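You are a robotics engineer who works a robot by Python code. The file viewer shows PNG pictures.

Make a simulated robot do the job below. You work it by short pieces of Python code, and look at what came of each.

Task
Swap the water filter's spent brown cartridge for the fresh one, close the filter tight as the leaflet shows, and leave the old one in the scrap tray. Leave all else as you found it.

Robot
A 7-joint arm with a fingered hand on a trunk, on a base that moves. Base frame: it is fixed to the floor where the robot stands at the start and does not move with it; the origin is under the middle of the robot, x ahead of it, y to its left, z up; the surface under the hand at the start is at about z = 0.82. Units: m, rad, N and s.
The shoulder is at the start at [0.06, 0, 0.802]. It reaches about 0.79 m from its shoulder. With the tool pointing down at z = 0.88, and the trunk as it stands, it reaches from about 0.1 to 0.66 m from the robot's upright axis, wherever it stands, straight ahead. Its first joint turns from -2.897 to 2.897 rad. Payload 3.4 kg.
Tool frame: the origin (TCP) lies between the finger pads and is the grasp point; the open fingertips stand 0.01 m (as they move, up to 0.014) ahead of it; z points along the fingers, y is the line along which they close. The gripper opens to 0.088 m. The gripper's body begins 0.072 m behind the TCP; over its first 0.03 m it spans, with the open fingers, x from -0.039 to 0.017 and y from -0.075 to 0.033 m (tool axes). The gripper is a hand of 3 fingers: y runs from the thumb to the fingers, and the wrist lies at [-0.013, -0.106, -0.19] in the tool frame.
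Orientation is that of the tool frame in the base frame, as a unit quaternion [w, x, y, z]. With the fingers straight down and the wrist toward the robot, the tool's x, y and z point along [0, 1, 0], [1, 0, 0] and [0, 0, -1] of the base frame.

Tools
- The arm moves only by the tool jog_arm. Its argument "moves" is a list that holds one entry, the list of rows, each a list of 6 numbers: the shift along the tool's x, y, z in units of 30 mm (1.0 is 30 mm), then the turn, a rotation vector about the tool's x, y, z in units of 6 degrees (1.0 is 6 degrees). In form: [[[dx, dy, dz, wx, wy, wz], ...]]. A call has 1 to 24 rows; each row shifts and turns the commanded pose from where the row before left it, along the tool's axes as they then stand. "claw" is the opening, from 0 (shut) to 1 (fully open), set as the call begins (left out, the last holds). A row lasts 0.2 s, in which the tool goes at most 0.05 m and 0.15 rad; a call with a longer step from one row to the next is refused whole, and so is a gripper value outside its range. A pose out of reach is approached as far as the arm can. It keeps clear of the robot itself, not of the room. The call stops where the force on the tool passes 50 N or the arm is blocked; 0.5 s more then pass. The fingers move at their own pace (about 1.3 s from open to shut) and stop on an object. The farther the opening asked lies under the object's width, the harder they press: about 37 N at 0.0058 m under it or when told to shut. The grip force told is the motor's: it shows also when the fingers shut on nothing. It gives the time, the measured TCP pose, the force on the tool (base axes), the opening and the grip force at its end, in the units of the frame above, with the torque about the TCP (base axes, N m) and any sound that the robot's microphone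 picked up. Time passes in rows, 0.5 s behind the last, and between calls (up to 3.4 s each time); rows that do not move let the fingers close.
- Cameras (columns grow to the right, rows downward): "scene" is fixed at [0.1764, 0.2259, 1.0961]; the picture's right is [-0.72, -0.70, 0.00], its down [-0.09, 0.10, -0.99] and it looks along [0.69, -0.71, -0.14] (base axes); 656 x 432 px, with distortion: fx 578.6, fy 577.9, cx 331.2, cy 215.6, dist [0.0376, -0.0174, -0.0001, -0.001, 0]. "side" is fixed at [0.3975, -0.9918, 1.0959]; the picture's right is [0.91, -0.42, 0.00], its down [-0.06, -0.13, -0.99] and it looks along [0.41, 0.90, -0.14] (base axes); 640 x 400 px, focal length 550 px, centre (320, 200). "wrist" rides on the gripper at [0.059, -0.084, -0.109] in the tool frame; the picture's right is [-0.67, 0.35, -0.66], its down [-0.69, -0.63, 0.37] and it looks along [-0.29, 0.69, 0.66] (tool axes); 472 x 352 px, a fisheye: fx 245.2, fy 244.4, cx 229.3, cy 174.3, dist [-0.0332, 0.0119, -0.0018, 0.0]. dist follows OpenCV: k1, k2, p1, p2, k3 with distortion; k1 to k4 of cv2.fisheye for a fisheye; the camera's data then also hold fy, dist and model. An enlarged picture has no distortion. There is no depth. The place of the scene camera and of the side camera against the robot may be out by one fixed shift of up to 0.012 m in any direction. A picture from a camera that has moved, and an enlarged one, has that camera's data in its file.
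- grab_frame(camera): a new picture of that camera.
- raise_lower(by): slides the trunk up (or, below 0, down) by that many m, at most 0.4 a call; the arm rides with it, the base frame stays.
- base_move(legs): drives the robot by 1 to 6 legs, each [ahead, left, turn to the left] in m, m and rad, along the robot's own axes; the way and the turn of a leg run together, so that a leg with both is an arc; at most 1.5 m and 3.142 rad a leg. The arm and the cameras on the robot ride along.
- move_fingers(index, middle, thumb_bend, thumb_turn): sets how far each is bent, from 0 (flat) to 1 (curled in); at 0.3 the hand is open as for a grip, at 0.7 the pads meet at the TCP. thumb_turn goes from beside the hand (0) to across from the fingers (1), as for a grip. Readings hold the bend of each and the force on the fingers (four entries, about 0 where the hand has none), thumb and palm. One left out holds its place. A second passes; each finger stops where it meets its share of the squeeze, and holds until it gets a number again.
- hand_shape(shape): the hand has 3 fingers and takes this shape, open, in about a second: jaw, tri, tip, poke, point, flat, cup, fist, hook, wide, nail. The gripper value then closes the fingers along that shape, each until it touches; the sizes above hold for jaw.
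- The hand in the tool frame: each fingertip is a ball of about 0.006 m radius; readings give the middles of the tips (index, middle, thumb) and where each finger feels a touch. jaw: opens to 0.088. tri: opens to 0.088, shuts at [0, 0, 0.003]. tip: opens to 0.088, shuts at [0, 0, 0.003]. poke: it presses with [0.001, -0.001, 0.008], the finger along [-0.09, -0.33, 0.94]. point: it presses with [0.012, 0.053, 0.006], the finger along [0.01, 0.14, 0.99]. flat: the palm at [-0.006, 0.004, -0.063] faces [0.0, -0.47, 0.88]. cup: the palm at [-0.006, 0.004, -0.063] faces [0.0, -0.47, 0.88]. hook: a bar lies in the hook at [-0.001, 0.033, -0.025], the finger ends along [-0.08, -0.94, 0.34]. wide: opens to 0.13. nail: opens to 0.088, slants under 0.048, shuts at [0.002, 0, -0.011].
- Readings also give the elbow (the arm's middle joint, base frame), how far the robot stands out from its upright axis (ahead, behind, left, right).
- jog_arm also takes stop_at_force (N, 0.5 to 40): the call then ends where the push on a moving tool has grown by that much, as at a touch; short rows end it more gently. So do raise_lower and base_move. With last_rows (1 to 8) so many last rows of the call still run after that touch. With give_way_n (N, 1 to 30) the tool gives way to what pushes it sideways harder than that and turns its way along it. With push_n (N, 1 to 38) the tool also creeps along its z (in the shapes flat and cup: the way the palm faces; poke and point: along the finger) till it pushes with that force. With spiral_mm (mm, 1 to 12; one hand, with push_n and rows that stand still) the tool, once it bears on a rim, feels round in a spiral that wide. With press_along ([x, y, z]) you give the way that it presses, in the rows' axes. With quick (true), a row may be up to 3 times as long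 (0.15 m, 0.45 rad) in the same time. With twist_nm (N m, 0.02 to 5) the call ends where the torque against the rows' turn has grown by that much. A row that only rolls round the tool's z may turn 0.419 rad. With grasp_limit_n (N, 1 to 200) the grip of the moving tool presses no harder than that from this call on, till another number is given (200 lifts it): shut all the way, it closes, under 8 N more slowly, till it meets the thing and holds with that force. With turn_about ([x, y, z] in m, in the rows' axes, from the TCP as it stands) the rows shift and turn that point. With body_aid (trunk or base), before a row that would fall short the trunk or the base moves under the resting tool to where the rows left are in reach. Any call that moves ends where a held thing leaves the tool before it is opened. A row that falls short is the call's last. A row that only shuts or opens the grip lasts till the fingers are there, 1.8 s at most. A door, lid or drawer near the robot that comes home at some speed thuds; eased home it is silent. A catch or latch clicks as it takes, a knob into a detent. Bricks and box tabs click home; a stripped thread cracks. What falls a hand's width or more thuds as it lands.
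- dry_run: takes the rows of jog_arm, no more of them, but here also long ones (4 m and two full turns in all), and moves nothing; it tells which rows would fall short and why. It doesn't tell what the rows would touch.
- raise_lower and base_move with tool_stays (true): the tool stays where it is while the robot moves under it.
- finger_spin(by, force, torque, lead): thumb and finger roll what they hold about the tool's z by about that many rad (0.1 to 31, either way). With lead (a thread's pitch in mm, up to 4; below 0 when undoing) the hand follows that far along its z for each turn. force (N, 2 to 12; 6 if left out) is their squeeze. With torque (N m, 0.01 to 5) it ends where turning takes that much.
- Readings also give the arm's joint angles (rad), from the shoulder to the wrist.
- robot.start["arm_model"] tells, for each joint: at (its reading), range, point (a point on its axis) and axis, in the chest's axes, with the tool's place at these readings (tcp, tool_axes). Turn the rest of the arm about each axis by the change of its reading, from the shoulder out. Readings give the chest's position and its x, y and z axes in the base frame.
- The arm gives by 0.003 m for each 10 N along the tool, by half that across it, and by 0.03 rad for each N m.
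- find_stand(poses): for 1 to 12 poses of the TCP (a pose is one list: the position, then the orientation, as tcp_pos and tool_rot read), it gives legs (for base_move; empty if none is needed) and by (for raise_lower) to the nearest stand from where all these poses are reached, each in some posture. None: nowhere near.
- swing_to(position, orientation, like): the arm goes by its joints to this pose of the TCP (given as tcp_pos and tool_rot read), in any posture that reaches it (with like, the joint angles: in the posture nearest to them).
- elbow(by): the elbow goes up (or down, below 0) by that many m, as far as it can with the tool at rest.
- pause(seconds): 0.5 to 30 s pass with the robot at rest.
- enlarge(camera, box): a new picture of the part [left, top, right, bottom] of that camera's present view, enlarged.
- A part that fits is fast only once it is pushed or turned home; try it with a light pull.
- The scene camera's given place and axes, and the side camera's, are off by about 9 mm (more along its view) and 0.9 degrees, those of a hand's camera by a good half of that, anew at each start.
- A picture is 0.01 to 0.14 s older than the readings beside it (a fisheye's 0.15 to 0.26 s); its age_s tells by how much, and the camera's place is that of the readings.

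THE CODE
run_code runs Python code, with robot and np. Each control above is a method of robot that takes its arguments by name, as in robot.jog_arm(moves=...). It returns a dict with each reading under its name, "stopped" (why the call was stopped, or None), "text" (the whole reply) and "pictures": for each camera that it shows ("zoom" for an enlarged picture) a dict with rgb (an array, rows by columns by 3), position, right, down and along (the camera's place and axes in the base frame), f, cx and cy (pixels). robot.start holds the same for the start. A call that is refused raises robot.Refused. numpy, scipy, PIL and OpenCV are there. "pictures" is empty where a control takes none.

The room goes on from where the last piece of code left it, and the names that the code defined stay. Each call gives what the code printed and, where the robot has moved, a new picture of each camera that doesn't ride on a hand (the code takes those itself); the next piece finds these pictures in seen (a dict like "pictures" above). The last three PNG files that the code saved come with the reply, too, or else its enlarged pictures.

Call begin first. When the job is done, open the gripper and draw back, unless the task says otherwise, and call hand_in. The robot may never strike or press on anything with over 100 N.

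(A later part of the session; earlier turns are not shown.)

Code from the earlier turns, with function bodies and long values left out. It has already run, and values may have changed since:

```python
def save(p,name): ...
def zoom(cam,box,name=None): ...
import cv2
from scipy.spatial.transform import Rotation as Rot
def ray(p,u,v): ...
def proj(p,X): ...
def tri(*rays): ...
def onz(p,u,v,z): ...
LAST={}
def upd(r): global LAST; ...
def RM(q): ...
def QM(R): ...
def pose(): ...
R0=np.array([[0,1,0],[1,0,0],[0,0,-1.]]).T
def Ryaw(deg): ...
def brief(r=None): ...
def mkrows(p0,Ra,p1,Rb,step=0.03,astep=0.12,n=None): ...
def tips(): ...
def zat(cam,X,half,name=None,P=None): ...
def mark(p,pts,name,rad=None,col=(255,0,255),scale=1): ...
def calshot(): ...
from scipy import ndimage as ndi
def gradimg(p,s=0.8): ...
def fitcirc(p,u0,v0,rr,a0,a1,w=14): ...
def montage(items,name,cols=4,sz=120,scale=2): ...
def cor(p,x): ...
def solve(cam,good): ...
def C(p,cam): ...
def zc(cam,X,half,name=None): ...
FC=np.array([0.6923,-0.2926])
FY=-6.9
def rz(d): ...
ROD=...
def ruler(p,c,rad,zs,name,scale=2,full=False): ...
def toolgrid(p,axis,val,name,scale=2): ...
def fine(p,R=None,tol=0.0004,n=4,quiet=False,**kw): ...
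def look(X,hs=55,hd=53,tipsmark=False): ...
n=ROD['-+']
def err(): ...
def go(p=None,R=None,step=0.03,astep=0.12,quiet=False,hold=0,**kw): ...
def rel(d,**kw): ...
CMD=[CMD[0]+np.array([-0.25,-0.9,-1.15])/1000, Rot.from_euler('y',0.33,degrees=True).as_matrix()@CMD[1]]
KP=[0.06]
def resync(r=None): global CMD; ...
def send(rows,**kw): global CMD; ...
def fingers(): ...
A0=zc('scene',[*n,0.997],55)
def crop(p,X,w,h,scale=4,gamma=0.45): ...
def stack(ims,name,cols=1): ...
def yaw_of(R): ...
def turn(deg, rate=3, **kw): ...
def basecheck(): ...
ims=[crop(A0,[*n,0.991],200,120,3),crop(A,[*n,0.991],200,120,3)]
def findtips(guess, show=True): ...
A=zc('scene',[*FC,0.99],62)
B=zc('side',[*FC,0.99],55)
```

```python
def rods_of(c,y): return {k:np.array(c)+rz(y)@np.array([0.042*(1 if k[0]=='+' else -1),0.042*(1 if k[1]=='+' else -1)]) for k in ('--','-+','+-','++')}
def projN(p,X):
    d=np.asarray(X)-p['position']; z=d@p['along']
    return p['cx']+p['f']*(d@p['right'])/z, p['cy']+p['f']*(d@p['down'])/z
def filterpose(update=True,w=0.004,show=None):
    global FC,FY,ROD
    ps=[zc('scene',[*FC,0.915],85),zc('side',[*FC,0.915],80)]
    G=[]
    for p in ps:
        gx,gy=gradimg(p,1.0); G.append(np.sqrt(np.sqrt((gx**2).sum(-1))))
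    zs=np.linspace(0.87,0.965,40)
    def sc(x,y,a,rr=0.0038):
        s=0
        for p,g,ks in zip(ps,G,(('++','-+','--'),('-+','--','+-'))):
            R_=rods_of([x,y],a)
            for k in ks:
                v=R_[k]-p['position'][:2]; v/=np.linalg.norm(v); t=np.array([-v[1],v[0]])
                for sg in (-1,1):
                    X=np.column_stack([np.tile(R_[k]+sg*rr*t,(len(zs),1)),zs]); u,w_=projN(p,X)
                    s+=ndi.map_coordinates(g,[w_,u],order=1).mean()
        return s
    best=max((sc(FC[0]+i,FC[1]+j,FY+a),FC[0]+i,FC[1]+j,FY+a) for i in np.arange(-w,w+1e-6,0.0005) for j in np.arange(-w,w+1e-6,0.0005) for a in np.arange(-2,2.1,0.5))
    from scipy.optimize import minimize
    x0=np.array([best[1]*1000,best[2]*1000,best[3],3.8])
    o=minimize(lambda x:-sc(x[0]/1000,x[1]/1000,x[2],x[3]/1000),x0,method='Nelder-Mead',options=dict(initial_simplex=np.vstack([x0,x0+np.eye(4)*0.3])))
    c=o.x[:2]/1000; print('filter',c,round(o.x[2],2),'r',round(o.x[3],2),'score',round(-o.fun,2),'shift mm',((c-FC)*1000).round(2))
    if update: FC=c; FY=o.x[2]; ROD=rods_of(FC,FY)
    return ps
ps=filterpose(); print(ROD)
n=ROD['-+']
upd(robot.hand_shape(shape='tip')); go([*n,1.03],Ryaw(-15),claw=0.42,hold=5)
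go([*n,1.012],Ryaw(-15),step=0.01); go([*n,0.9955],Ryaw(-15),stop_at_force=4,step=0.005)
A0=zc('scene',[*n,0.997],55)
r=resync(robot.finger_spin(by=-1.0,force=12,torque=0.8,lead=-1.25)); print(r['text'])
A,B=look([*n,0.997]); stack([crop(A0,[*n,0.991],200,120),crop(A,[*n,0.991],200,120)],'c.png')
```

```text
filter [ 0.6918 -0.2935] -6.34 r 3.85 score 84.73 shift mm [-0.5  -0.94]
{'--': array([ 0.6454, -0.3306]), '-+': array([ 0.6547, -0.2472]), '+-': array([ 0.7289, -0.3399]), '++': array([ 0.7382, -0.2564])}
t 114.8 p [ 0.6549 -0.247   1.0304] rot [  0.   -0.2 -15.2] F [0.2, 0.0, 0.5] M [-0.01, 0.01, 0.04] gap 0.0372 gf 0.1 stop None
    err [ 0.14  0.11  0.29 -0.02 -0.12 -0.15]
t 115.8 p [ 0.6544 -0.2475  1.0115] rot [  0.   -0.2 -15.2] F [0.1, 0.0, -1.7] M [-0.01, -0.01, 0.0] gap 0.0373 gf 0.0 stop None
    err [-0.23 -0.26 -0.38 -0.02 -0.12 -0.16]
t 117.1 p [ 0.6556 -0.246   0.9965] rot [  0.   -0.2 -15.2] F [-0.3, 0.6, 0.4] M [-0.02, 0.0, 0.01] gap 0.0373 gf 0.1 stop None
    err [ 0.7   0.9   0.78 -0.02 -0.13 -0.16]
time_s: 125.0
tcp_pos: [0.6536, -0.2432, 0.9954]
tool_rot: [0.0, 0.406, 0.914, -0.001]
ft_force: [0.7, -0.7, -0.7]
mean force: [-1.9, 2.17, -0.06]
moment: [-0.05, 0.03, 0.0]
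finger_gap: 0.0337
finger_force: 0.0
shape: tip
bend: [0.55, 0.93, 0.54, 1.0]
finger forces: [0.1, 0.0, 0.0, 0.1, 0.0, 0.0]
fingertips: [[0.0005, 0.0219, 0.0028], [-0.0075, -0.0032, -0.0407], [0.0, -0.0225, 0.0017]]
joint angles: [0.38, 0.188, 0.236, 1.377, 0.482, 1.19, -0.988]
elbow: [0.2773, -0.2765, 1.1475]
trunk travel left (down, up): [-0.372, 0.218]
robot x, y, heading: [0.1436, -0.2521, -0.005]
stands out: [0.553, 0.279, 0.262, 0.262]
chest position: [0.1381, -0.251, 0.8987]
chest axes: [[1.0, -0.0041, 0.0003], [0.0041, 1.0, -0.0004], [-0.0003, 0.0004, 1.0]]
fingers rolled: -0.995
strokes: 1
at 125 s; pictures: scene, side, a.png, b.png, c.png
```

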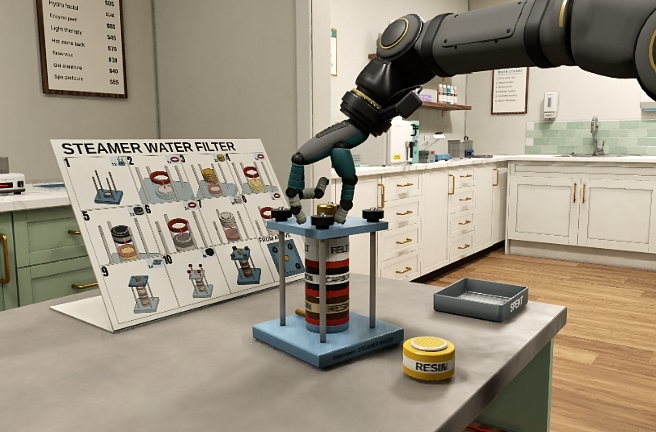

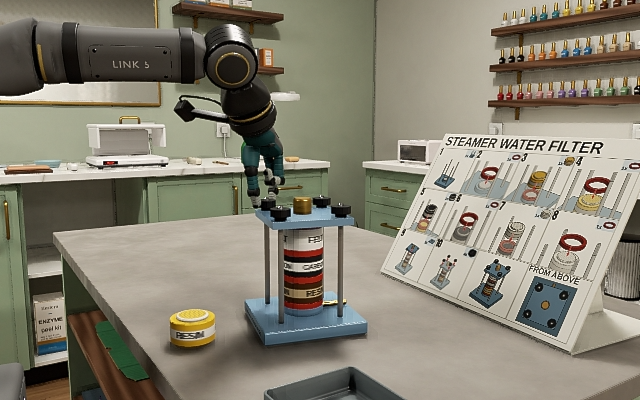

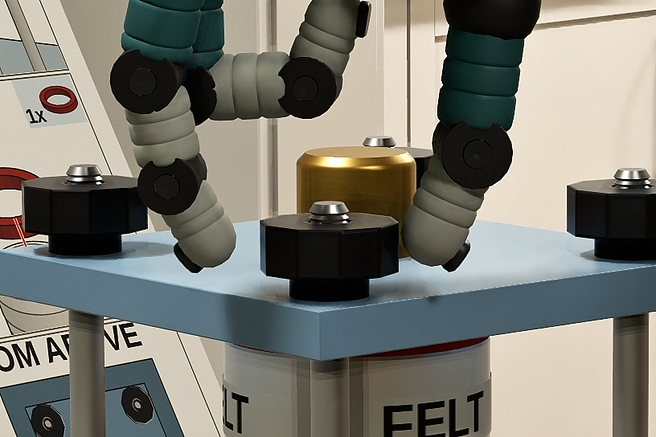

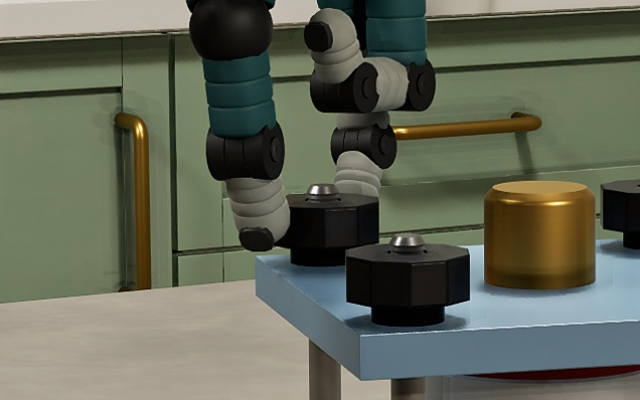

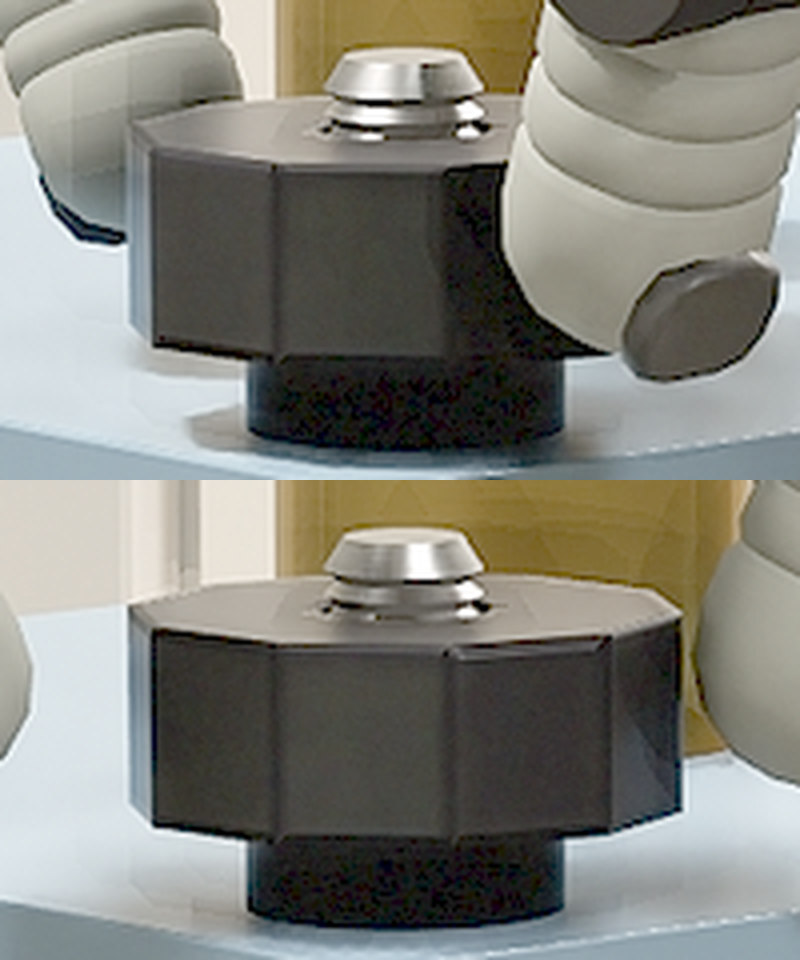

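```python
def Rside(h,t,up):
    h=np.radians(h); t=np.radians(t)
    z=np.array([np.cos(h)*np.cos(t),np.sin(h)*np.cos(t),-np.sin(t)])
    x=np.array([np.cos(h)*np.sin(t),np.sin(h)*np.sin(t),np.cos(t)])*(1 if up else -1)
    return np.column_stack([x,np.cross(z,x),z])
go(claw=0.45,hold=2,quiet=True); go([*n,1.06],CMD[1],step=0.015); go([*n,1.06],R0)
ps=filterpose(); n=ROD['-+']
def dry(targets):
    p,R=CMD; rows=[]
    for P,Rb in targets:
        rows+=mkrows(p,R,P,Rb,0.15,0.3); p=np.array(P,float); R=Rb
    print(len(rows),robot.dry_run(moves=[rows])['text'])
dry([([*n,1.06],Rside(-96,20,False)),([*n,0.992],Rside(-96,20,False)),([*n,0.992],Rside(-46,20,False))])
m=ROD['++']; dry([([*m,1.06],Rside(-130,20,False)),([*m,0.992],Rside(-130,20,False)),([*m,0.992],Rside(-80,20,False))])
m=ROD['--']; dry([([*m,1.06],Rside(40,20,True)),([*m,0.992],Rside(40,20,True)),([*m,0.992],Rside(90,20,True))])
m=ROD['+-']; dry([([*m,1.06],Rside(75,20,True)),([*m,0.992],Rside(75,20,True)),([*m,0.992],Rside(125,20,True))])
```

```text
t 127.6 p [ 0.6543 -0.2477  1.0606] rot [-0.1  0.1 42.1] F [-0.8, -0.5, 0.4] M [0.0, -0.02, -0.01] gap 0.0398 gf 0.1 stop None
    err [-0.12 -0.16  0.18  0.    0.    0.  ]
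t 129.7 p [ 0.6544 -0.248   1.0598] rot [-0.1  0.1  0.2] F [0.4, 0.3, 0.3] M [0.01, -0.01, -0.03] gap 0.0398 gf 0.1 stop None
    err [-0.3  -0.85 -0.2  -0.08  0.08  0.16]
filter [ 0.6918 -0.2935] -6.34 r 3.85 score 84.52 shift mm [-0. -0.]
9 every row is in reach
fingertips at the last pose, as now bent (base frame): [[0.675, -0.232, 0.991], [0.628, -0.224, 1.012], [0.637, -0.267, 0.991]]
9 would fall short: row 3, 4, 5, 6, 7 (row 3: the arm is stretched; short by 0.008 m and 0.122 rad; another posture of the arm reaches the last pose; with body_aid the robot looks for a place from which the rows are in reach)
fingertips at the last pose, as now bent (base frame): [[0.763, -0.254, 0.99], [0.729, -0.222, 1.012], [0.712, -0.263, 0.991]]
9 every row is in reach
fingertips at the last pose, as now bent (base frame): [[0.671, -0.327, 0.99], [0.643, -0.37, 0.998], [0.619, -0.329, 0.991]]
9 would fall short: row 8, 9 (row 8: the arm is stretched; short by 0.0 m and 0.07 rad; no clear posture reaches the last pose from here; it does with the base 0.071 m ahead and -0.071 to the left and the trunk moved by 0.15; with body_aid the robot looks for a place from which the rows are in reach)
fingertips at the last pose, as now bent (base frame): [[0.748, -0.323, 0.99], [0.75, -0.374, 0.998], [0.706, -0.354, 0.991]]
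at 130 s; pictures: scene, side, 187_zoom.png, 188_zoom.png
```

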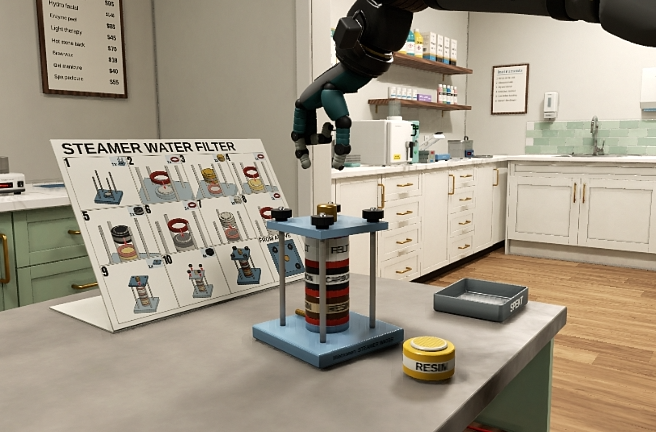

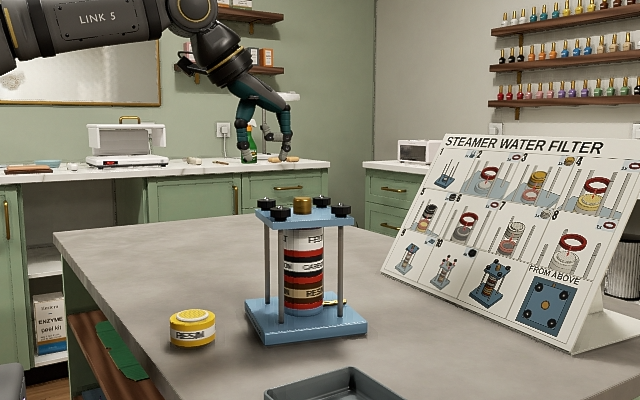

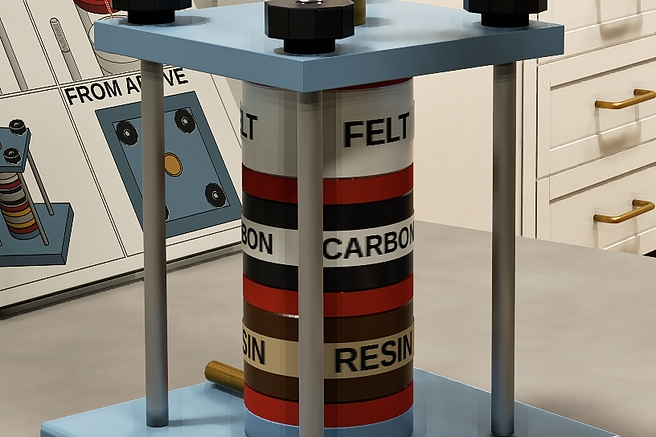

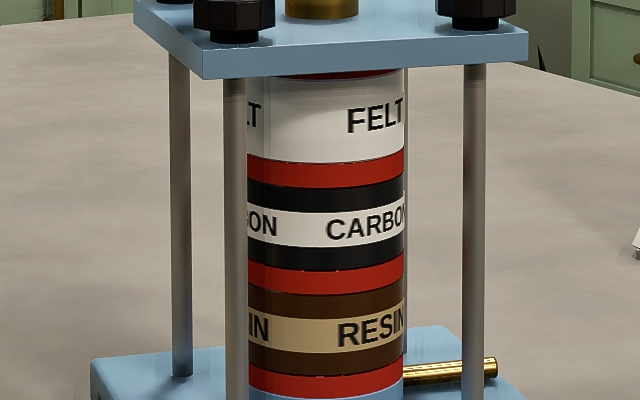

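```python
Rg=Rside(-74,20,False)
go([n[0]-0.01,n[1]+0.04,1.06],Rg,astep=0.1)
def tcp_for(center,R,off=(0,0,0.003)): return np.array(center,float)-R@np.array(off)
go(tcp_for([*n,1.025],Rg),Rg,step=0.015); 
r=go(tcp_for([*n,0.9925],Rg),Rg,step=0.005,stop_at_force=4); print(r['text']); print(tips())
A,B=look([*n,0.997],tipsmark=True)
```

```text
t 132.8 p [ 0.6444 -0.2071  1.0598] rot [-69.3  -9.8  14.3] F [-0.9, -0.6, -0.2] M [0.01, 0.01, 0.04] gap 0.0398 gf 0.1 stop None
    err [-0.17  0.03 -0.11  0.12  0.11  0.14]
t 134.0 p [ 0.652  -0.2438  1.0258] rot [-69.4  -9.9  14.3] F [-0.4, -0.2, -0.1] M [0.01, -0.02, 0.0] gap 0.0398 gf 0.0 stop None
    err [-1.27  0.43 -0.15  0.04  0.07  0.2 ]
t 136.0 p [ 0.6557 -0.2435  0.993 ] rot [-69.4  -9.9  14.3] F [0.1, -1.5, -0.1] M [0.0, 0.0, 0.02] gap 0.0398 gf 0.2 stop None
    err [ 1.27  0.68 -0.38  0.04  0.08  0.22]
time_s: 136.0
tcp_pos: [0.6557, -0.2435, 0.993]
tool_rot: [0.458, 0.491, 0.656, -0.344]
ft_force: [0.1, -1.5, -0.1]
moment: [0.0, 0.0, 0.02]
finger_gap: 0.0398
finger_force: 0.2
shape: tip
bend: [0.52, 0.93, 0.5, 1.0]
finger forces: [0.0, 0.1, 0.1, 0.0, 0.0, 0.0]
fingertips: [[0.0, 0.0242, 0.0025], [-0.0075, -0.0032, -0.0407], [0.0009, -0.0267, 0.0022]]
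joint angles: [-0.079, 0.021, 0.372, 1.943, -1.489, 1.002, 0.511]
elbow: [0.2354, -0.2381, 1.1551]
joints allow a turn about the tool's z of: [2.793, -2.094]
trunk travel left (down, up): [-0.372, 0.218]
robot x, y, heading: [0.1436, -0.2521, -0.005]
stands out: [0.552, 0.279, 0.262, 0.262]
chest position: [0.138, -0.2508, 0.8987]
chest axes: [[1.0, -0.0041, 0.0004], [0.0041, 1.0, -0.0007], [-0.0004, 0.0007, 1.0]]
[[ 0.6796 -0.239   0.9921]
 [ 0.6426 -0.2102  1.014 ]
 [ 0.6306 -0.2527  0.9914]]
at 136 s; pictures: scene, side, a.png, b.png
```

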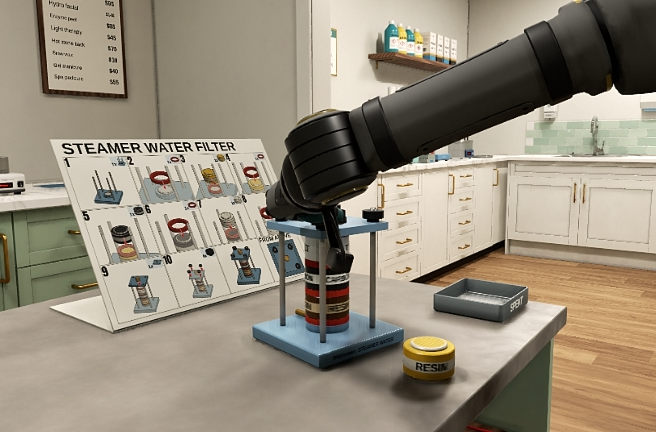

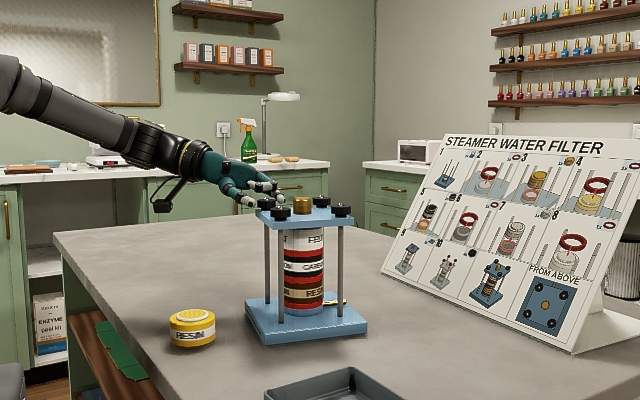

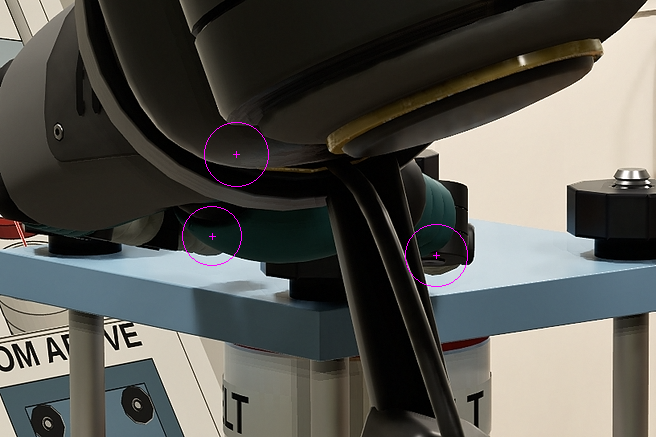

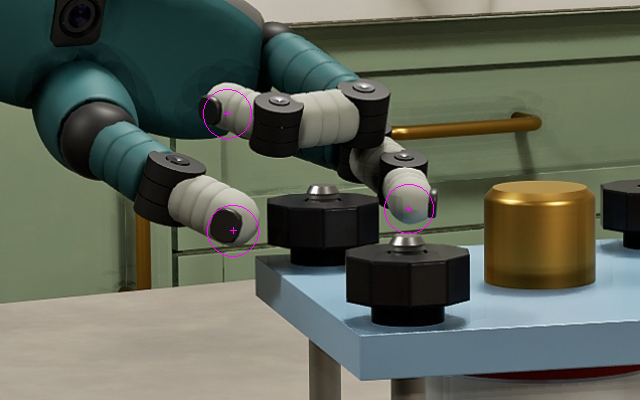

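```python
rel([0,0,-0.002],step=0.002)
r=go(claw=0.0,hold=3); fingers()
B0=zc('side',[*n,0.997],53)
def orbit(center,deg,rate=2.5,**kw):
    # turn the tool about the vertical through center
    p,R=CMD; k=max(1,int(np.ceil(abs(deg)/rate))); rows=[]
    Q=Rot.from_euler('z',deg/k,degrees=True).as_matrix(); c=np.array([center[0],center[1],0.])
    for i in range(k):
        p2=c+Q@(p-c); R2=Q@R; rows+=mkrows(p,R,p2,R2,n=1); p,R=p2,R2
    for i in range(0,k,24):
        r=send(rows[i:i+24],**kw)
        if r['stopped']: break
    return r
def Mz(center,r=None):
    r=r or LAST; d=np.array(r['tcp_pos'][:2])-np.array(center[:2]); F=r['ft_force']
    return r['moment'][2]+d[0]*F[1]-d[1]*F[0]
def head(): R=pose()[1]; return np.degrees(np.arctan2(R[1,2],R[0,2]))
ims=[crop(B0,[*n,0.991],260,120,2)]
for i in range(8):
    r=orbit(n,4,rate=2); print(round(head(),1),np.array(r['tcp_pos']),r['ft_force'],r['moment'],round(Mz(n),2),r['stopped'],r['finger forces'],r['fingertips'][0],r['fingertips'][2])
    ims.append(crop(zc('side',[*n,0.997],53),[*n,0.991],260,120,2))
    if r['stopped'] or abs(r['moment'][2])>0.8 or np.linalg.norm(r['ft_force'])>11: break
print(basecheck()); stack(ims,'c.png',2)
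```

```text
t 136.5 p [ 0.655  -0.2438  0.9923] rot [-69.4  -9.9  14.3] F [-0.1, 0.4, 0.1] M [0.0, -0.02, 0.01] gap 0.0398 gf 0.0 stop None
    err [0.44 0.29 0.71 0.03 0.06 0.17]
t 138.5 p [ 0.6546 -0.2442  0.9918] rot [-69.5  -9.8  14.2] F [-1.2, -1.1, 0.5] M [-0.02, 0.01, 0.01] gap 0.0191 gf 37.4 stop None
    err [ 0.04 -0.11  0.21  0.01  0.08  0.04]
   ff [32.8, 0.1, 0.0, 0.0, 33.9, 0.0] tips [[0.0003, 0.0145, 0.0027], [-0.007, -0.0028, -0.047], [0.0001, -0.0169, 0.0024]] {'touch': [[0.0002, 0.0134, 0.0029], None, [0.0003, -0.0142, 0.0015]]}
-70.4 [ 0.6538 -0.2454  0.9909] [-2.1, -2.6, 0.5] [-0.03, 0.0, -0.19] -0.18 None [32.7, 0.1, 0.1, 0.1, 34.8, 0.0] [0.0007, 0.0154, 0.0024] [0.0001, -0.0169, 0.0024]
-66.6 [ 0.6532 -0.2454  0.9921] [-1.7, -2.4, 0.1] [-0.02, 0.08, -0.31] -0.3 None [33.1, 0.0, 0.0, 0.0, 35.5, 0.1] [0.0007, 0.0154, 0.0024] [0.0003, -0.0159, 0.0019]
-62.9 [ 0.6512 -0.246   0.9919] [-2.4, -2.7, 0.7] [-0.05, 0.04, -0.38] -0.37 None [34.0, 0.0, 0.1, 0.0, 36.7, 0.1] [0.0001, 0.0166, 0.0028] [0.0012, -0.0154, 0.0011]
-58.2 [ 0.6514 -0.2428  0.9917] [-8.1, 1.2, -0.1] [-0.05, 0.04, -0.17] -0.14 None [27.5, 0.1, 0.1, 0.0, 35.4, 0.1] [-0.0006, 0.0156, 0.0029] [0.0012, -0.0154, 0.0011]
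-54.4 [ 0.6508 -0.2416  0.992 ] [-7.4, 0.6, 0.0] [-0.03, 0.03, -0.26] -0.22 None [26.7, 0.0, 0.1, 0.0, 34.9, 0.0] [-0.0006, 0.0156, 0.0029] [0.0012, -0.0154, 0.0011]
-50.4 [ 0.6498 -0.2422  0.9915] [-8.5, 1.3, -0.1] [0.02, 0.01, -0.32] -0.28 None [28.3, 0.0, 0.0, 0.0, 38.8, 0.0] [-0.0006, 0.0156, 0.0029] [0.0011, -0.0152, 0.0008]
-45.9 [ 0.6495 -0.2407  0.9925] [-12.3, 6.2, -0.3] [0.02, -0.05, -0.09] -0.04 None [26.7, 0.0, 0.0, 0.0, 33.6, 0.0] [0.0005, 0.0124, 0.0022] [0.0004, -0.0146, 0.0016]
[(1, -2, 0.95), (0, -2, 0.99), (-1, -1, 0.98)]
at 145 s; pictures: scene, side, c.png
```

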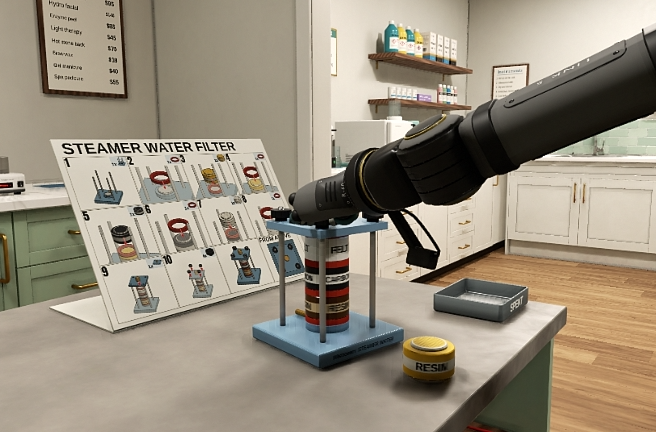

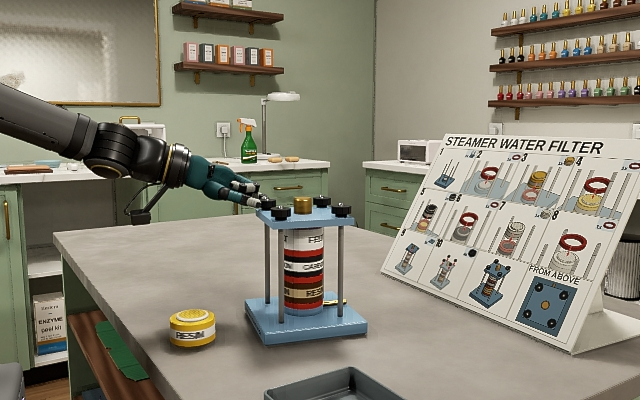

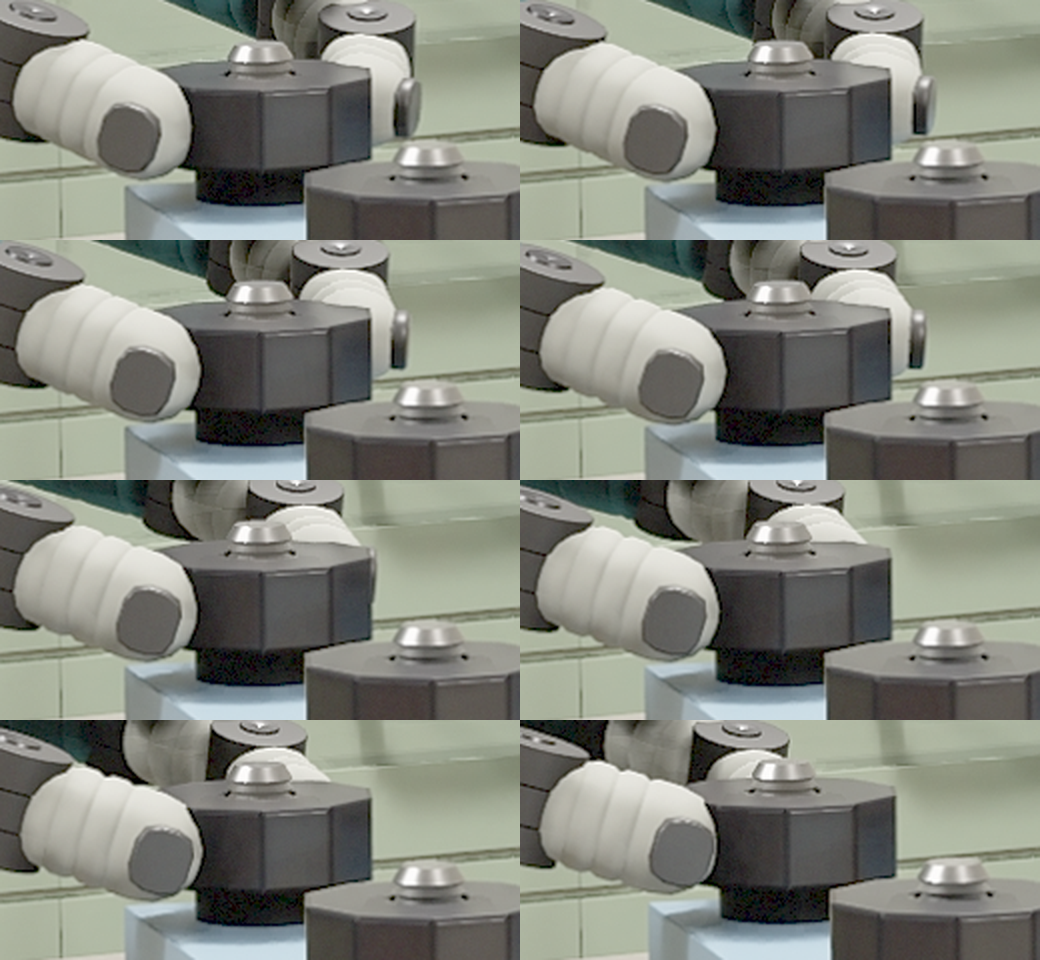

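```python
r=go(claw=0.45,hold=4); 
go(CMD[0]+[0,0,0.04],CMD[1],step=0.01); go([n[0],n[1],1.06],R0,astep=0.1)
ps=filterpose(); n=ROD['-+']
Ry=Ryaw(18)
go([*n,1.015],Ry,step=0.01); go([*n,0.9945],Ry,stop_at_force=4,step=0.005)
r=go(claw=0.0,hold=4,grasp_limit_n=5); fingers()
for i in range(7):
    r=send([[0,0,-0.001/0.03,0,0,0],[0]*6,[0]*6]); print(r['tcp_pos'],r['ft_force'],r.get('mean force'),r['finger forces'],r['fingertips'][0],r['fingertips'][2],r['stopped'])
    if r['stopped']: break
r=go(claw=0.45,hold=4,grasp_limit_n=200)
```

```text
t 148.1 p [ 0.6466 -0.2405  0.9914] rot [-66.4 -26.9  38.1] F [0.4, -0.2, 0.4] M [0.0, 0.02, 0.01] gap 0.0377 gf 0.0 stop None
    err [-6.54  4.01 -0.19  0.   -0.24 -0.23]
t 149.5 p [ 0.6534 -0.2444  1.0311] rot [-66.4 -26.9  38.1] F [0.3, -0.9, -0.4] M [0.01, 0.01, -0.02] gap 0.0377 gf 0.0 stop None
    err [ 0.2   0.09 -0.38  0.   -0.18 -0.17]
t 153.0 p [ 0.6546 -0.2472  1.0607] rot [-0.2  0.   0. ] F [0.4, 0.8, 0.0] M [0.0, 0.0, 0.03] gap 0.0376 gf 0.0 stop None
    err [-0.08 -0.03  0.54 -0.13 -0.   -0.  ]
filter [ 0.6918 -0.2935] -6.35 r 3.85 score 84.54 shift mm [0.03 0.  ]
t 154.7 p [ 0.6549 -0.2472  1.0151] rot [ 0.2  0.  17.8] F [-0.3, 0.4, 0.0] M [-0.02, 0.01, 0.02] gap 0.0376 gf 0.0 stop None
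    err [ 0.13 -0.04  0.08  0.12  0.02 -0.14]
t 156.2 p [ 0.6556 -0.2461  0.9955] rot [ 0.1 -0.1 17.7] F [-1.1, 0.0, -0.4] M [0.0, -0.02, -0.01] gap 0.0376 gf 0.0 stop None
    err [ 0.68  0.83  0.79  0.07 -0.05 -0.22]
t 157.9 p [ 0.6554 -0.2472  0.994 ] rot [ 0.  -0.2 17.7] F [3.1, -0.9, 0.3] M [0.01, -0.04, 0.01] gap 0.0195 gf 4.9 stop None
    err [ 0.48 -0.27 -0.71  0.01 -0.15 -0.22]
   ff [7.2, 0.0, 0.1, 0.0, 4.5, 0.0] tips [[-0.0003, 0.0149, 0.0038], [-0.0063, -0.0029, -0.0464], [0.0, -0.0202, 0.0027]] {'touch': [[0.0002, 0.0116, 0.0039], None, [0.0001, -0.0161, 0.0029]]}
[0.6553, -0.2472, 0.9942] [2.1, 0.4, 0.7] [2.63, 0.08, -0.05] [7.2, 0.0, 0.0, 0.0, 4.4, 0.1] [-0.0003, 0.0149, 0.0038] [0.0, -0.0202, 0.0027] None
[0.6558, -0.2469, 0.9956] [2.9, -0.5, -2.0] [3.37, 0.6, -1.18] [7.2, 0.0, 0.1, 0.0, 4.2, 0.0] [-0.0003, 0.0149, 0.0038] [0.0, -0.0202, 0.0027] None
[0.6558, -0.2469, 0.9958] [3.4, 0.2, -1.7] [3.04, 0.47, -2.32] [7.2, 0.0, 0.0, 0.1, 4.0, 0.1] [-0.0003, 0.0149, 0.0038] [0.0, -0.0202, 0.0027] None
[0.6565, -0.2469, 0.9958] [2.7, 0.1, -4.6] [2.47, 0.42, -3.14] [7.0, 0.1, 0.0, 0.0, 3.9, 0.0] [-0.0003, 0.0149, 0.0038] [0.0, -0.0202, 0.0027] None
[0.6565, -0.2469, 0.9963] [2.8, 0.9, -5.2] [2.41, 0.23, -5.56] [6.8, 0.0, 0.0, 0.0, 3.9, 0.0] [-0.0003, 0.0149, 0.0038] [0.0, -0.0202, 0.0027] None
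[0.6553, -0.2463, 0.9963] [3.0, -0.1, -6.2] [2.84, 0.41, -6.31] [6.7, 0.1, 0.0, 0.1, 4.0, 0.1] [-0.0003, 0.0149, 0.0038] [0.0, -0.0202, 0.0027] None
[0.6557, -0.2473, 0.9974] [2.8, 1.1, -8.5] [2.7, 0.47, -7.98] [6.5, 0.0, 0.1, 0.0, 3.9, 0.1] [-0.0003, 0.0149, 0.0038] [0.0, -0.0202, 0.0027] None
t 165.7 p [ 0.6547 -0.247   0.997 ] rot [ 0.   0.2 17.8] F [-0.1, 0.2, 0.6] M [0.0, 0.04, 0.01] gap 0.0397 gf 0.1 stop None
    err [-0.21 -0.07 -4.71 -0.05  0.17 -0.12]
at 166 s; pictures: scene, side, 222_zoom.png, 223_zoom.png
```

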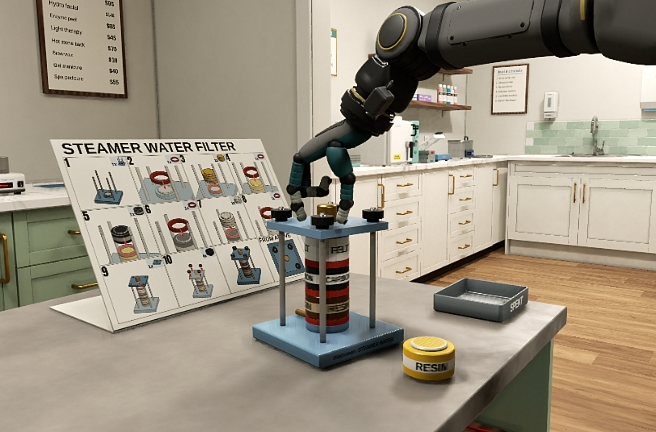

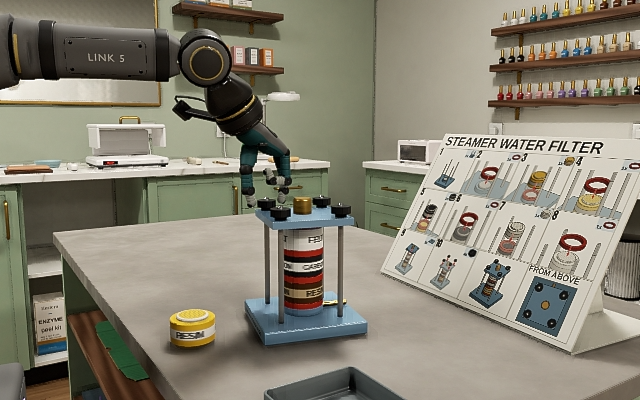

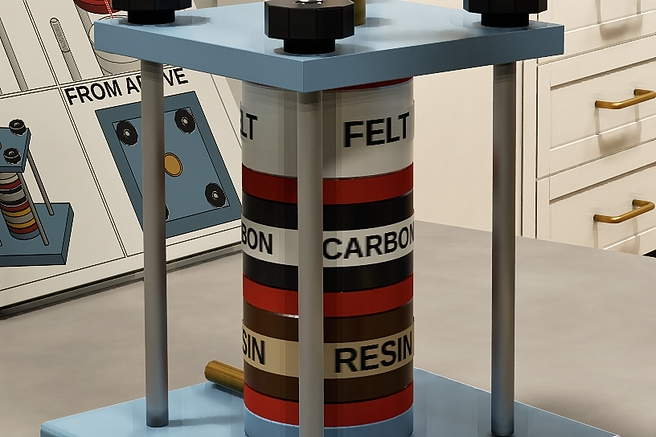

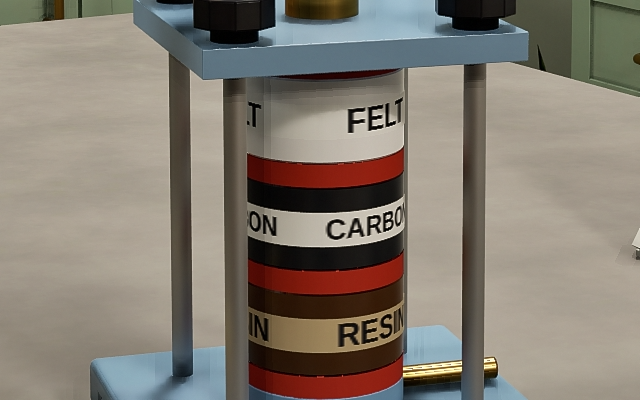

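```python
def sidegrip(n,h,up,t=20,fwd=0.0,z=0.9905,lat=0.0):
    Rg=Rside(h,t,up); d=np.array([np.cos(np.radians(h)),np.sin(np.radians(h))]); l=np.array([-d[1],d[0]])
    c=np.array(n)+fwd*d+lat*l
    go(tcp_for([*c,z+0.025],Rg),Rg,step=0.015,astep=0.1,quiet=True)
    r=go(tcp_for([*c,z],Rg),Rg,step=0.005,stop_at_force=4)
    return r
def tl(v): return (pose()[1].T@np.array(v)).round(1)
def windup(n,deg,stepdeg=4,comp=0.0003,fmax=11,mmax=0.9,pics=None):
    out=[]
    for i in range(int(round(abs(deg)/stepdeg))):
        F=np.array(LAST['ft_force']); F[2]=0
        p,R=CMD; Q=Rot.from_euler('z',np.sign(deg)*stepdeg,degrees=True).as_matrix(); c=np.array([n[0],n[1],0.])
        p2=c+Q@(p-c)+(comp*F if np.linalg.norm(F)>1.5 else 0)
        KP0=KP[0]; rows=mkrows(p,R,p2,Q@R,n=1); r=send(rows)
        T=r.get('touch') or [None]*3
        print(round(head(),1),np.array(r['tcp_pos']),'Ft',tl(r['ft_force']),'Mz',round(Mz(n),2),r['stopped'],r['finger forces'][0],r['finger forces'][4],T[0],T[2])
        out.append(Mz(n))
        if pics is not None: pics.append(crop(zc('side',[*n,0.997],53),[*n,0.991],260,120,2))
        if r['stopped'] or abs(r['moment'][2])>mmax or np.linalg.norm(r['ft_force'])>fmax: break
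    return out
go([*n,1.05],CMD[1],step=0.015)
go([n[0]-0.01,n[1]+0.03,1.05],Rside(-84,20,False),astep=0.1)
sidegrip(n,-84,False,fwd=0.0015,lat=-0.001)
r=go(claw=0.0,hold=3); fingers()
ims=[crop(zc('side',[*n,0.997],53),[*n,0.991],260,120,2)]
windup(n,36,pics=ims)
stack(ims,'c.png',2)
r=go(claw=0.45,hold=4)
```

```text
t 167.0 p [ 0.6561 -0.2477  1.0509] rot [ 0.   0.2 17.8] F [-0.7, -0.4, 0.2] M [-0.01, 0.0, 0.02] gap 0.0397 gf 0.1 stop None
    err [ 1.06 -0.42  0.7  -0.03  0.14 -0.09]
t 170.2 p [ 0.6448 -0.2167  1.0488] rot [-69.9  -3.6   5.3] F [-1.1, -0.5, -1.0] M [-0.02, -0.01, -0.01] gap 0.0397 gf 0.1 stop None
    err [ 0.05  0.35 -0.94  0.01  0.04  0.  ]
t 173.0 p [ 0.6539 -0.246   0.9923] rot [-70.1  -3.6   5. ] F [-0.8, 0.1, 0.4] M [0.02, -0.01, -0.01] gap 0.0397 gf 0.1 stop None
    err [ 0.24 -0.04  0.61 -0.13 -0.08 -0.15]
t 174.9 p [ 0.6538 -0.2505  0.9926] rot [-70.   -3.5   5.2] F [-2.2, -4.4, 0.6] M [0.0, -0.04, -0.09] gap 0.019 gf 37.2 stop None
    err [ 0.14 -4.54  0.91 -0.07  0.08 -0.07]
   ff [31.4, 0.1, 0.0, 0.0, 33.0, 0.0] tips [[0.0001, 0.0171, 0.003], [-0.0069, -0.0026, -0.0476], [0.0005, -0.015, 0.0019]] {'touch': [[-0.0007, 0.0153, 0.0022], None, [-0.0005, -0.012, 0.0016]]}
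-80.3 [ 0.6522 -0.2499  0.9918] Ft [-0.5 -1.6  2.7] Mz -0.2 None 33.5 32.8 [0.0, 0.0161, 0.0024] [0.0011, -0.0111, 0.0013]
-76.8 [ 0.6522 -0.2504  0.9918] Ft [-1.  -1.4  1. ] Mz -0.32 None 34.2 32.7 [-0.0005, 0.0163, 0.0017] [0.0005, -0.0108, 0.0012]
-72.8 [ 0.6509 -0.2512  0.9929] Ft [-1.4 -0.6  1.5] Mz -0.42 None 35.6 34.2 [-0.0004, 0.017, 0.0025] [0.0015, -0.0098, 0.0007]
-68.6 [ 0.6546 -0.2551  0.991 ] Ft [-2.8  0.6  7.1] Mz -0.07 None 28.4 26.6 [-0.0003, 0.0152, -0.0006] [0.0003, -0.0097, -0.0022]
-64.6 [ 0.6555 -0.2551  0.9926] Ft [-2.7  0.5  7.2] Mz -0.15 None 27.9 26.2 [0.0004, 0.0154, -0.0009] [-0.0011, -0.0078, -0.0016]
-60.6 [ 0.657  -0.2614  0.9916] Ft [-5.3  2.4 12.1] Mz 0.02 None 28.8 25.8 [0.0019, 0.0153, -0.0034] [-0.0002, -0.0078, -0.0048]
t 182.2 p [ 0.6572 -0.2599  0.9914] rot [-68.8 -18.   25.5] F [-0.9, -0.1, -1.1] M [-0.03, -0.02, 0.05] gap 0.0407 gf 0.1 stop None
    err [ 2.07 -5.87 -0.29 -0.33 -0.23 -0.64]
at 182 s; pictures: scene, side, c.png
```

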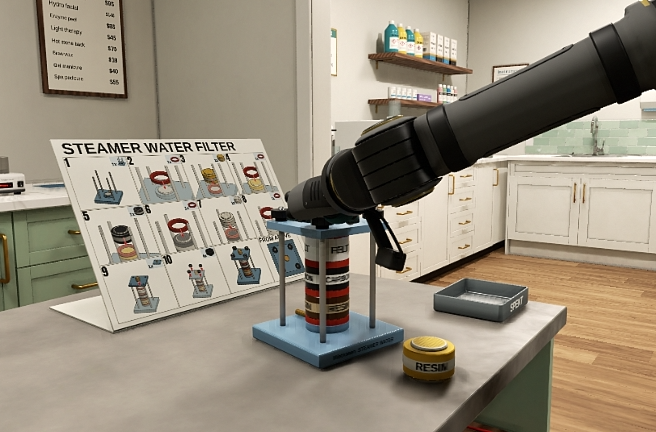

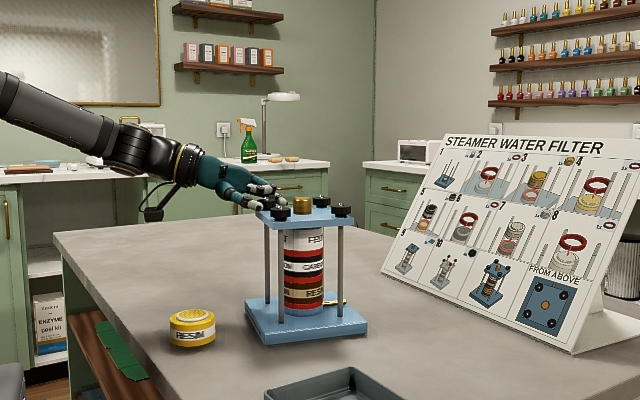

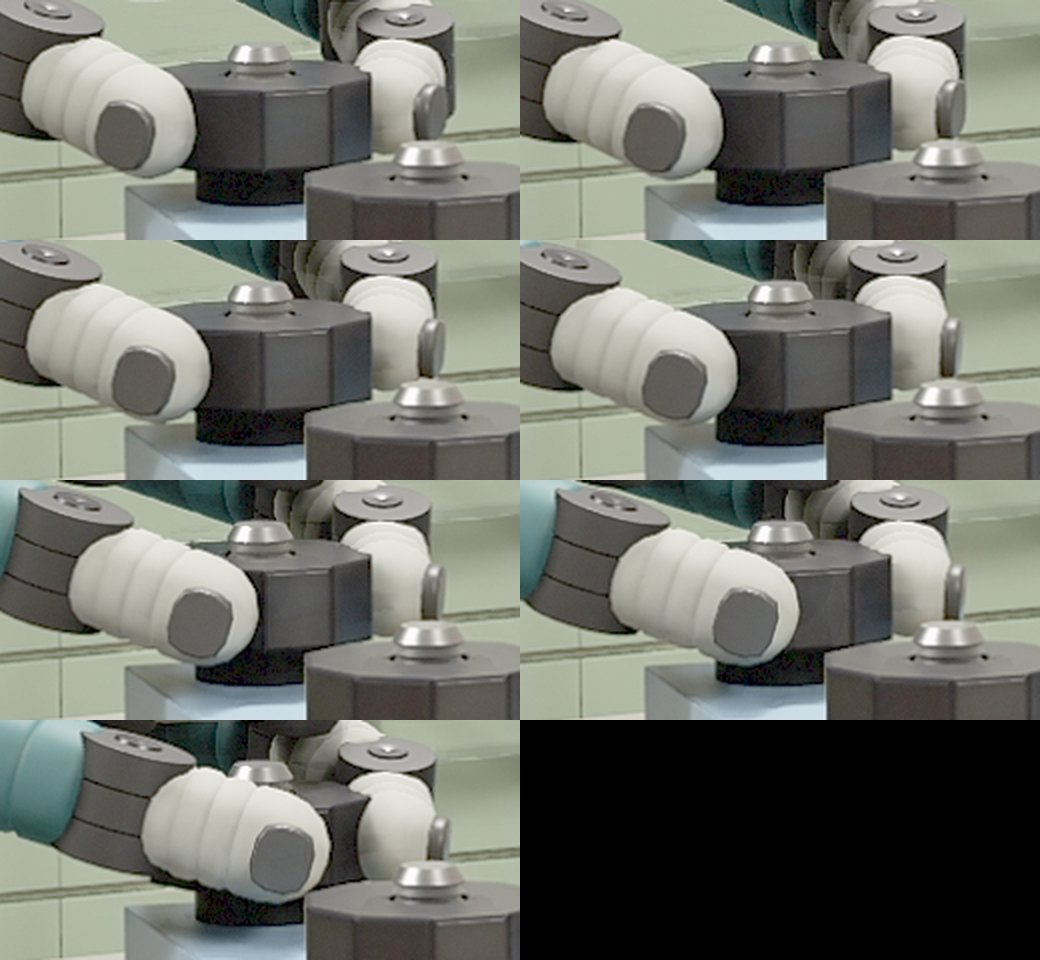

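```python
go(CMD[0]+[0,0,0.045],CMD[1],step=0.01); go([n[0],n[1],1.06],R0,astep=0.1)
ps=filterpose()
def nutcrop(k,cam='scene',z=0.993,scale=3,h=130):
    return crop(zc(cam,[*ROD[k],0.997],55 if cam=='scene' else 53),[*ROD[k],z],200,h,scale)
ims=[]
for k in ('+-','--','++'):
    m=ROD[k]; a=nutcrop(k,'side')
    go([*m,1.035],Ryaw(-20),claw=0.42,quiet=True); go([*m,1.012],Ryaw(-20),step=0.01,quiet=True); r=go([*m,0.9945],Ryaw(-20),stop_at_force=4,step=0.005)
    if r['stopped']: break
    r=resync(robot.finger_spin(by=-0.95,force=12,torque=0.8,lead=-1.25)); brief(); print(r['text'].split('chest axes')[1].split('\n')[1:])
    go(claw=0.45,hold=2,quiet=True); go([*m,1.035],CMD[1],step=0.01,quiet=True)
    ims+=[a,nutcrop(k,'side')]
stack(ims,'c.png',2); ps=filterpose()
```

```text
t 183.8 p [ 0.6564 -0.254   1.0373] rot [-68.3 -18.3  26.1] F [0.6, 0.4, -0.1] M [0.01, 0.01, -0.02] gap 0.0407 gf 0.1 stop None
    err [ 0.99  0.02  0.47  0.   -0.01 -0.01]
t 187.0 p [ 0.6536 -0.2457  1.0601] rot [-0.1 -0.2  0.5] F [-0.8, 0.2, -0.4] M [-0.01, 0.0, -0.01] gap 0.0407 gf 0.0 stop None
    err [-0.89  1.14  0.08 -0.06 -0.19  0.38]
filter [ 0.6918 -0.2935] -6.35 r 3.85 score 84.58 shift mm [-0.02  0.02]
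t 191.0 p [ 0.7292 -0.3403  0.995 ] rot [  0.2   0.2 -19.8] F [0.0, 0.0, -0.2] M [-0.01, 0.06, -0.02] gap 0.034 gf 0.0 stop None
    err [ 0.22 -0.3   0.39  0.15  0.1   0.16]
t 205.6 p [ 0.7259 -0.3395  0.9945] rot [ -0.2   0.1 -26.6] F [-0.1, 0.4, 1.0] M [0.02, -0.04, 0.0] gap 0.0298 gf 0.1 stop None
['fingers rolled: -0.942', 'strokes: 2']
t 211.9 p [ 0.6453 -0.3303  0.994 ] rot [ -0.1  -0.2 -20.3] F [-0.5, -1.3, 0.1] M [-0.04, 0.01, 0.0] gap 0.0365 gf 0.1 stop None
    err [-0.09  0.24 -0.36 -0.09 -0.16 -0.2 ]
t 219.3 p [ 0.644  -0.3276  0.9927] rot [ 0.   0.  34.3] F [-0.4, -0.5, -0.2] M [0.0, -0.05, -0.01] gap 0.0332 gf 0.1 stop None
['fingers rolled: -0.942', 'strokes: 1']
t 226.9 p [ 0.7377 -0.2571  0.9945] rot [  0.2   0.2 -20.3] F [-0.1, -0.1, -0.1] M [-0.05, 0.02, 0.01] gap 0.0357 gf 0.0 stop None
    err [-0.36 -0.49 -0.    0.14  0.1  -0.2 ]
t 242.3 p [ 0.7326 -0.2566  0.9952] rot [  0.    0.  -26.7] F [1.4, -2.5, 0.2] M [0.01, -0.02, -0.01] gap 0.0333 gf 0.1 stop None
['fingers rolled: -0.942', 'strokes: 2']
filter [ 0.6918 -0.2935] -6.36 r 3.85 score 84.17 shift mm [ 0.01 -0.01]
at 245 s; pictures: scene, side, c.png
```

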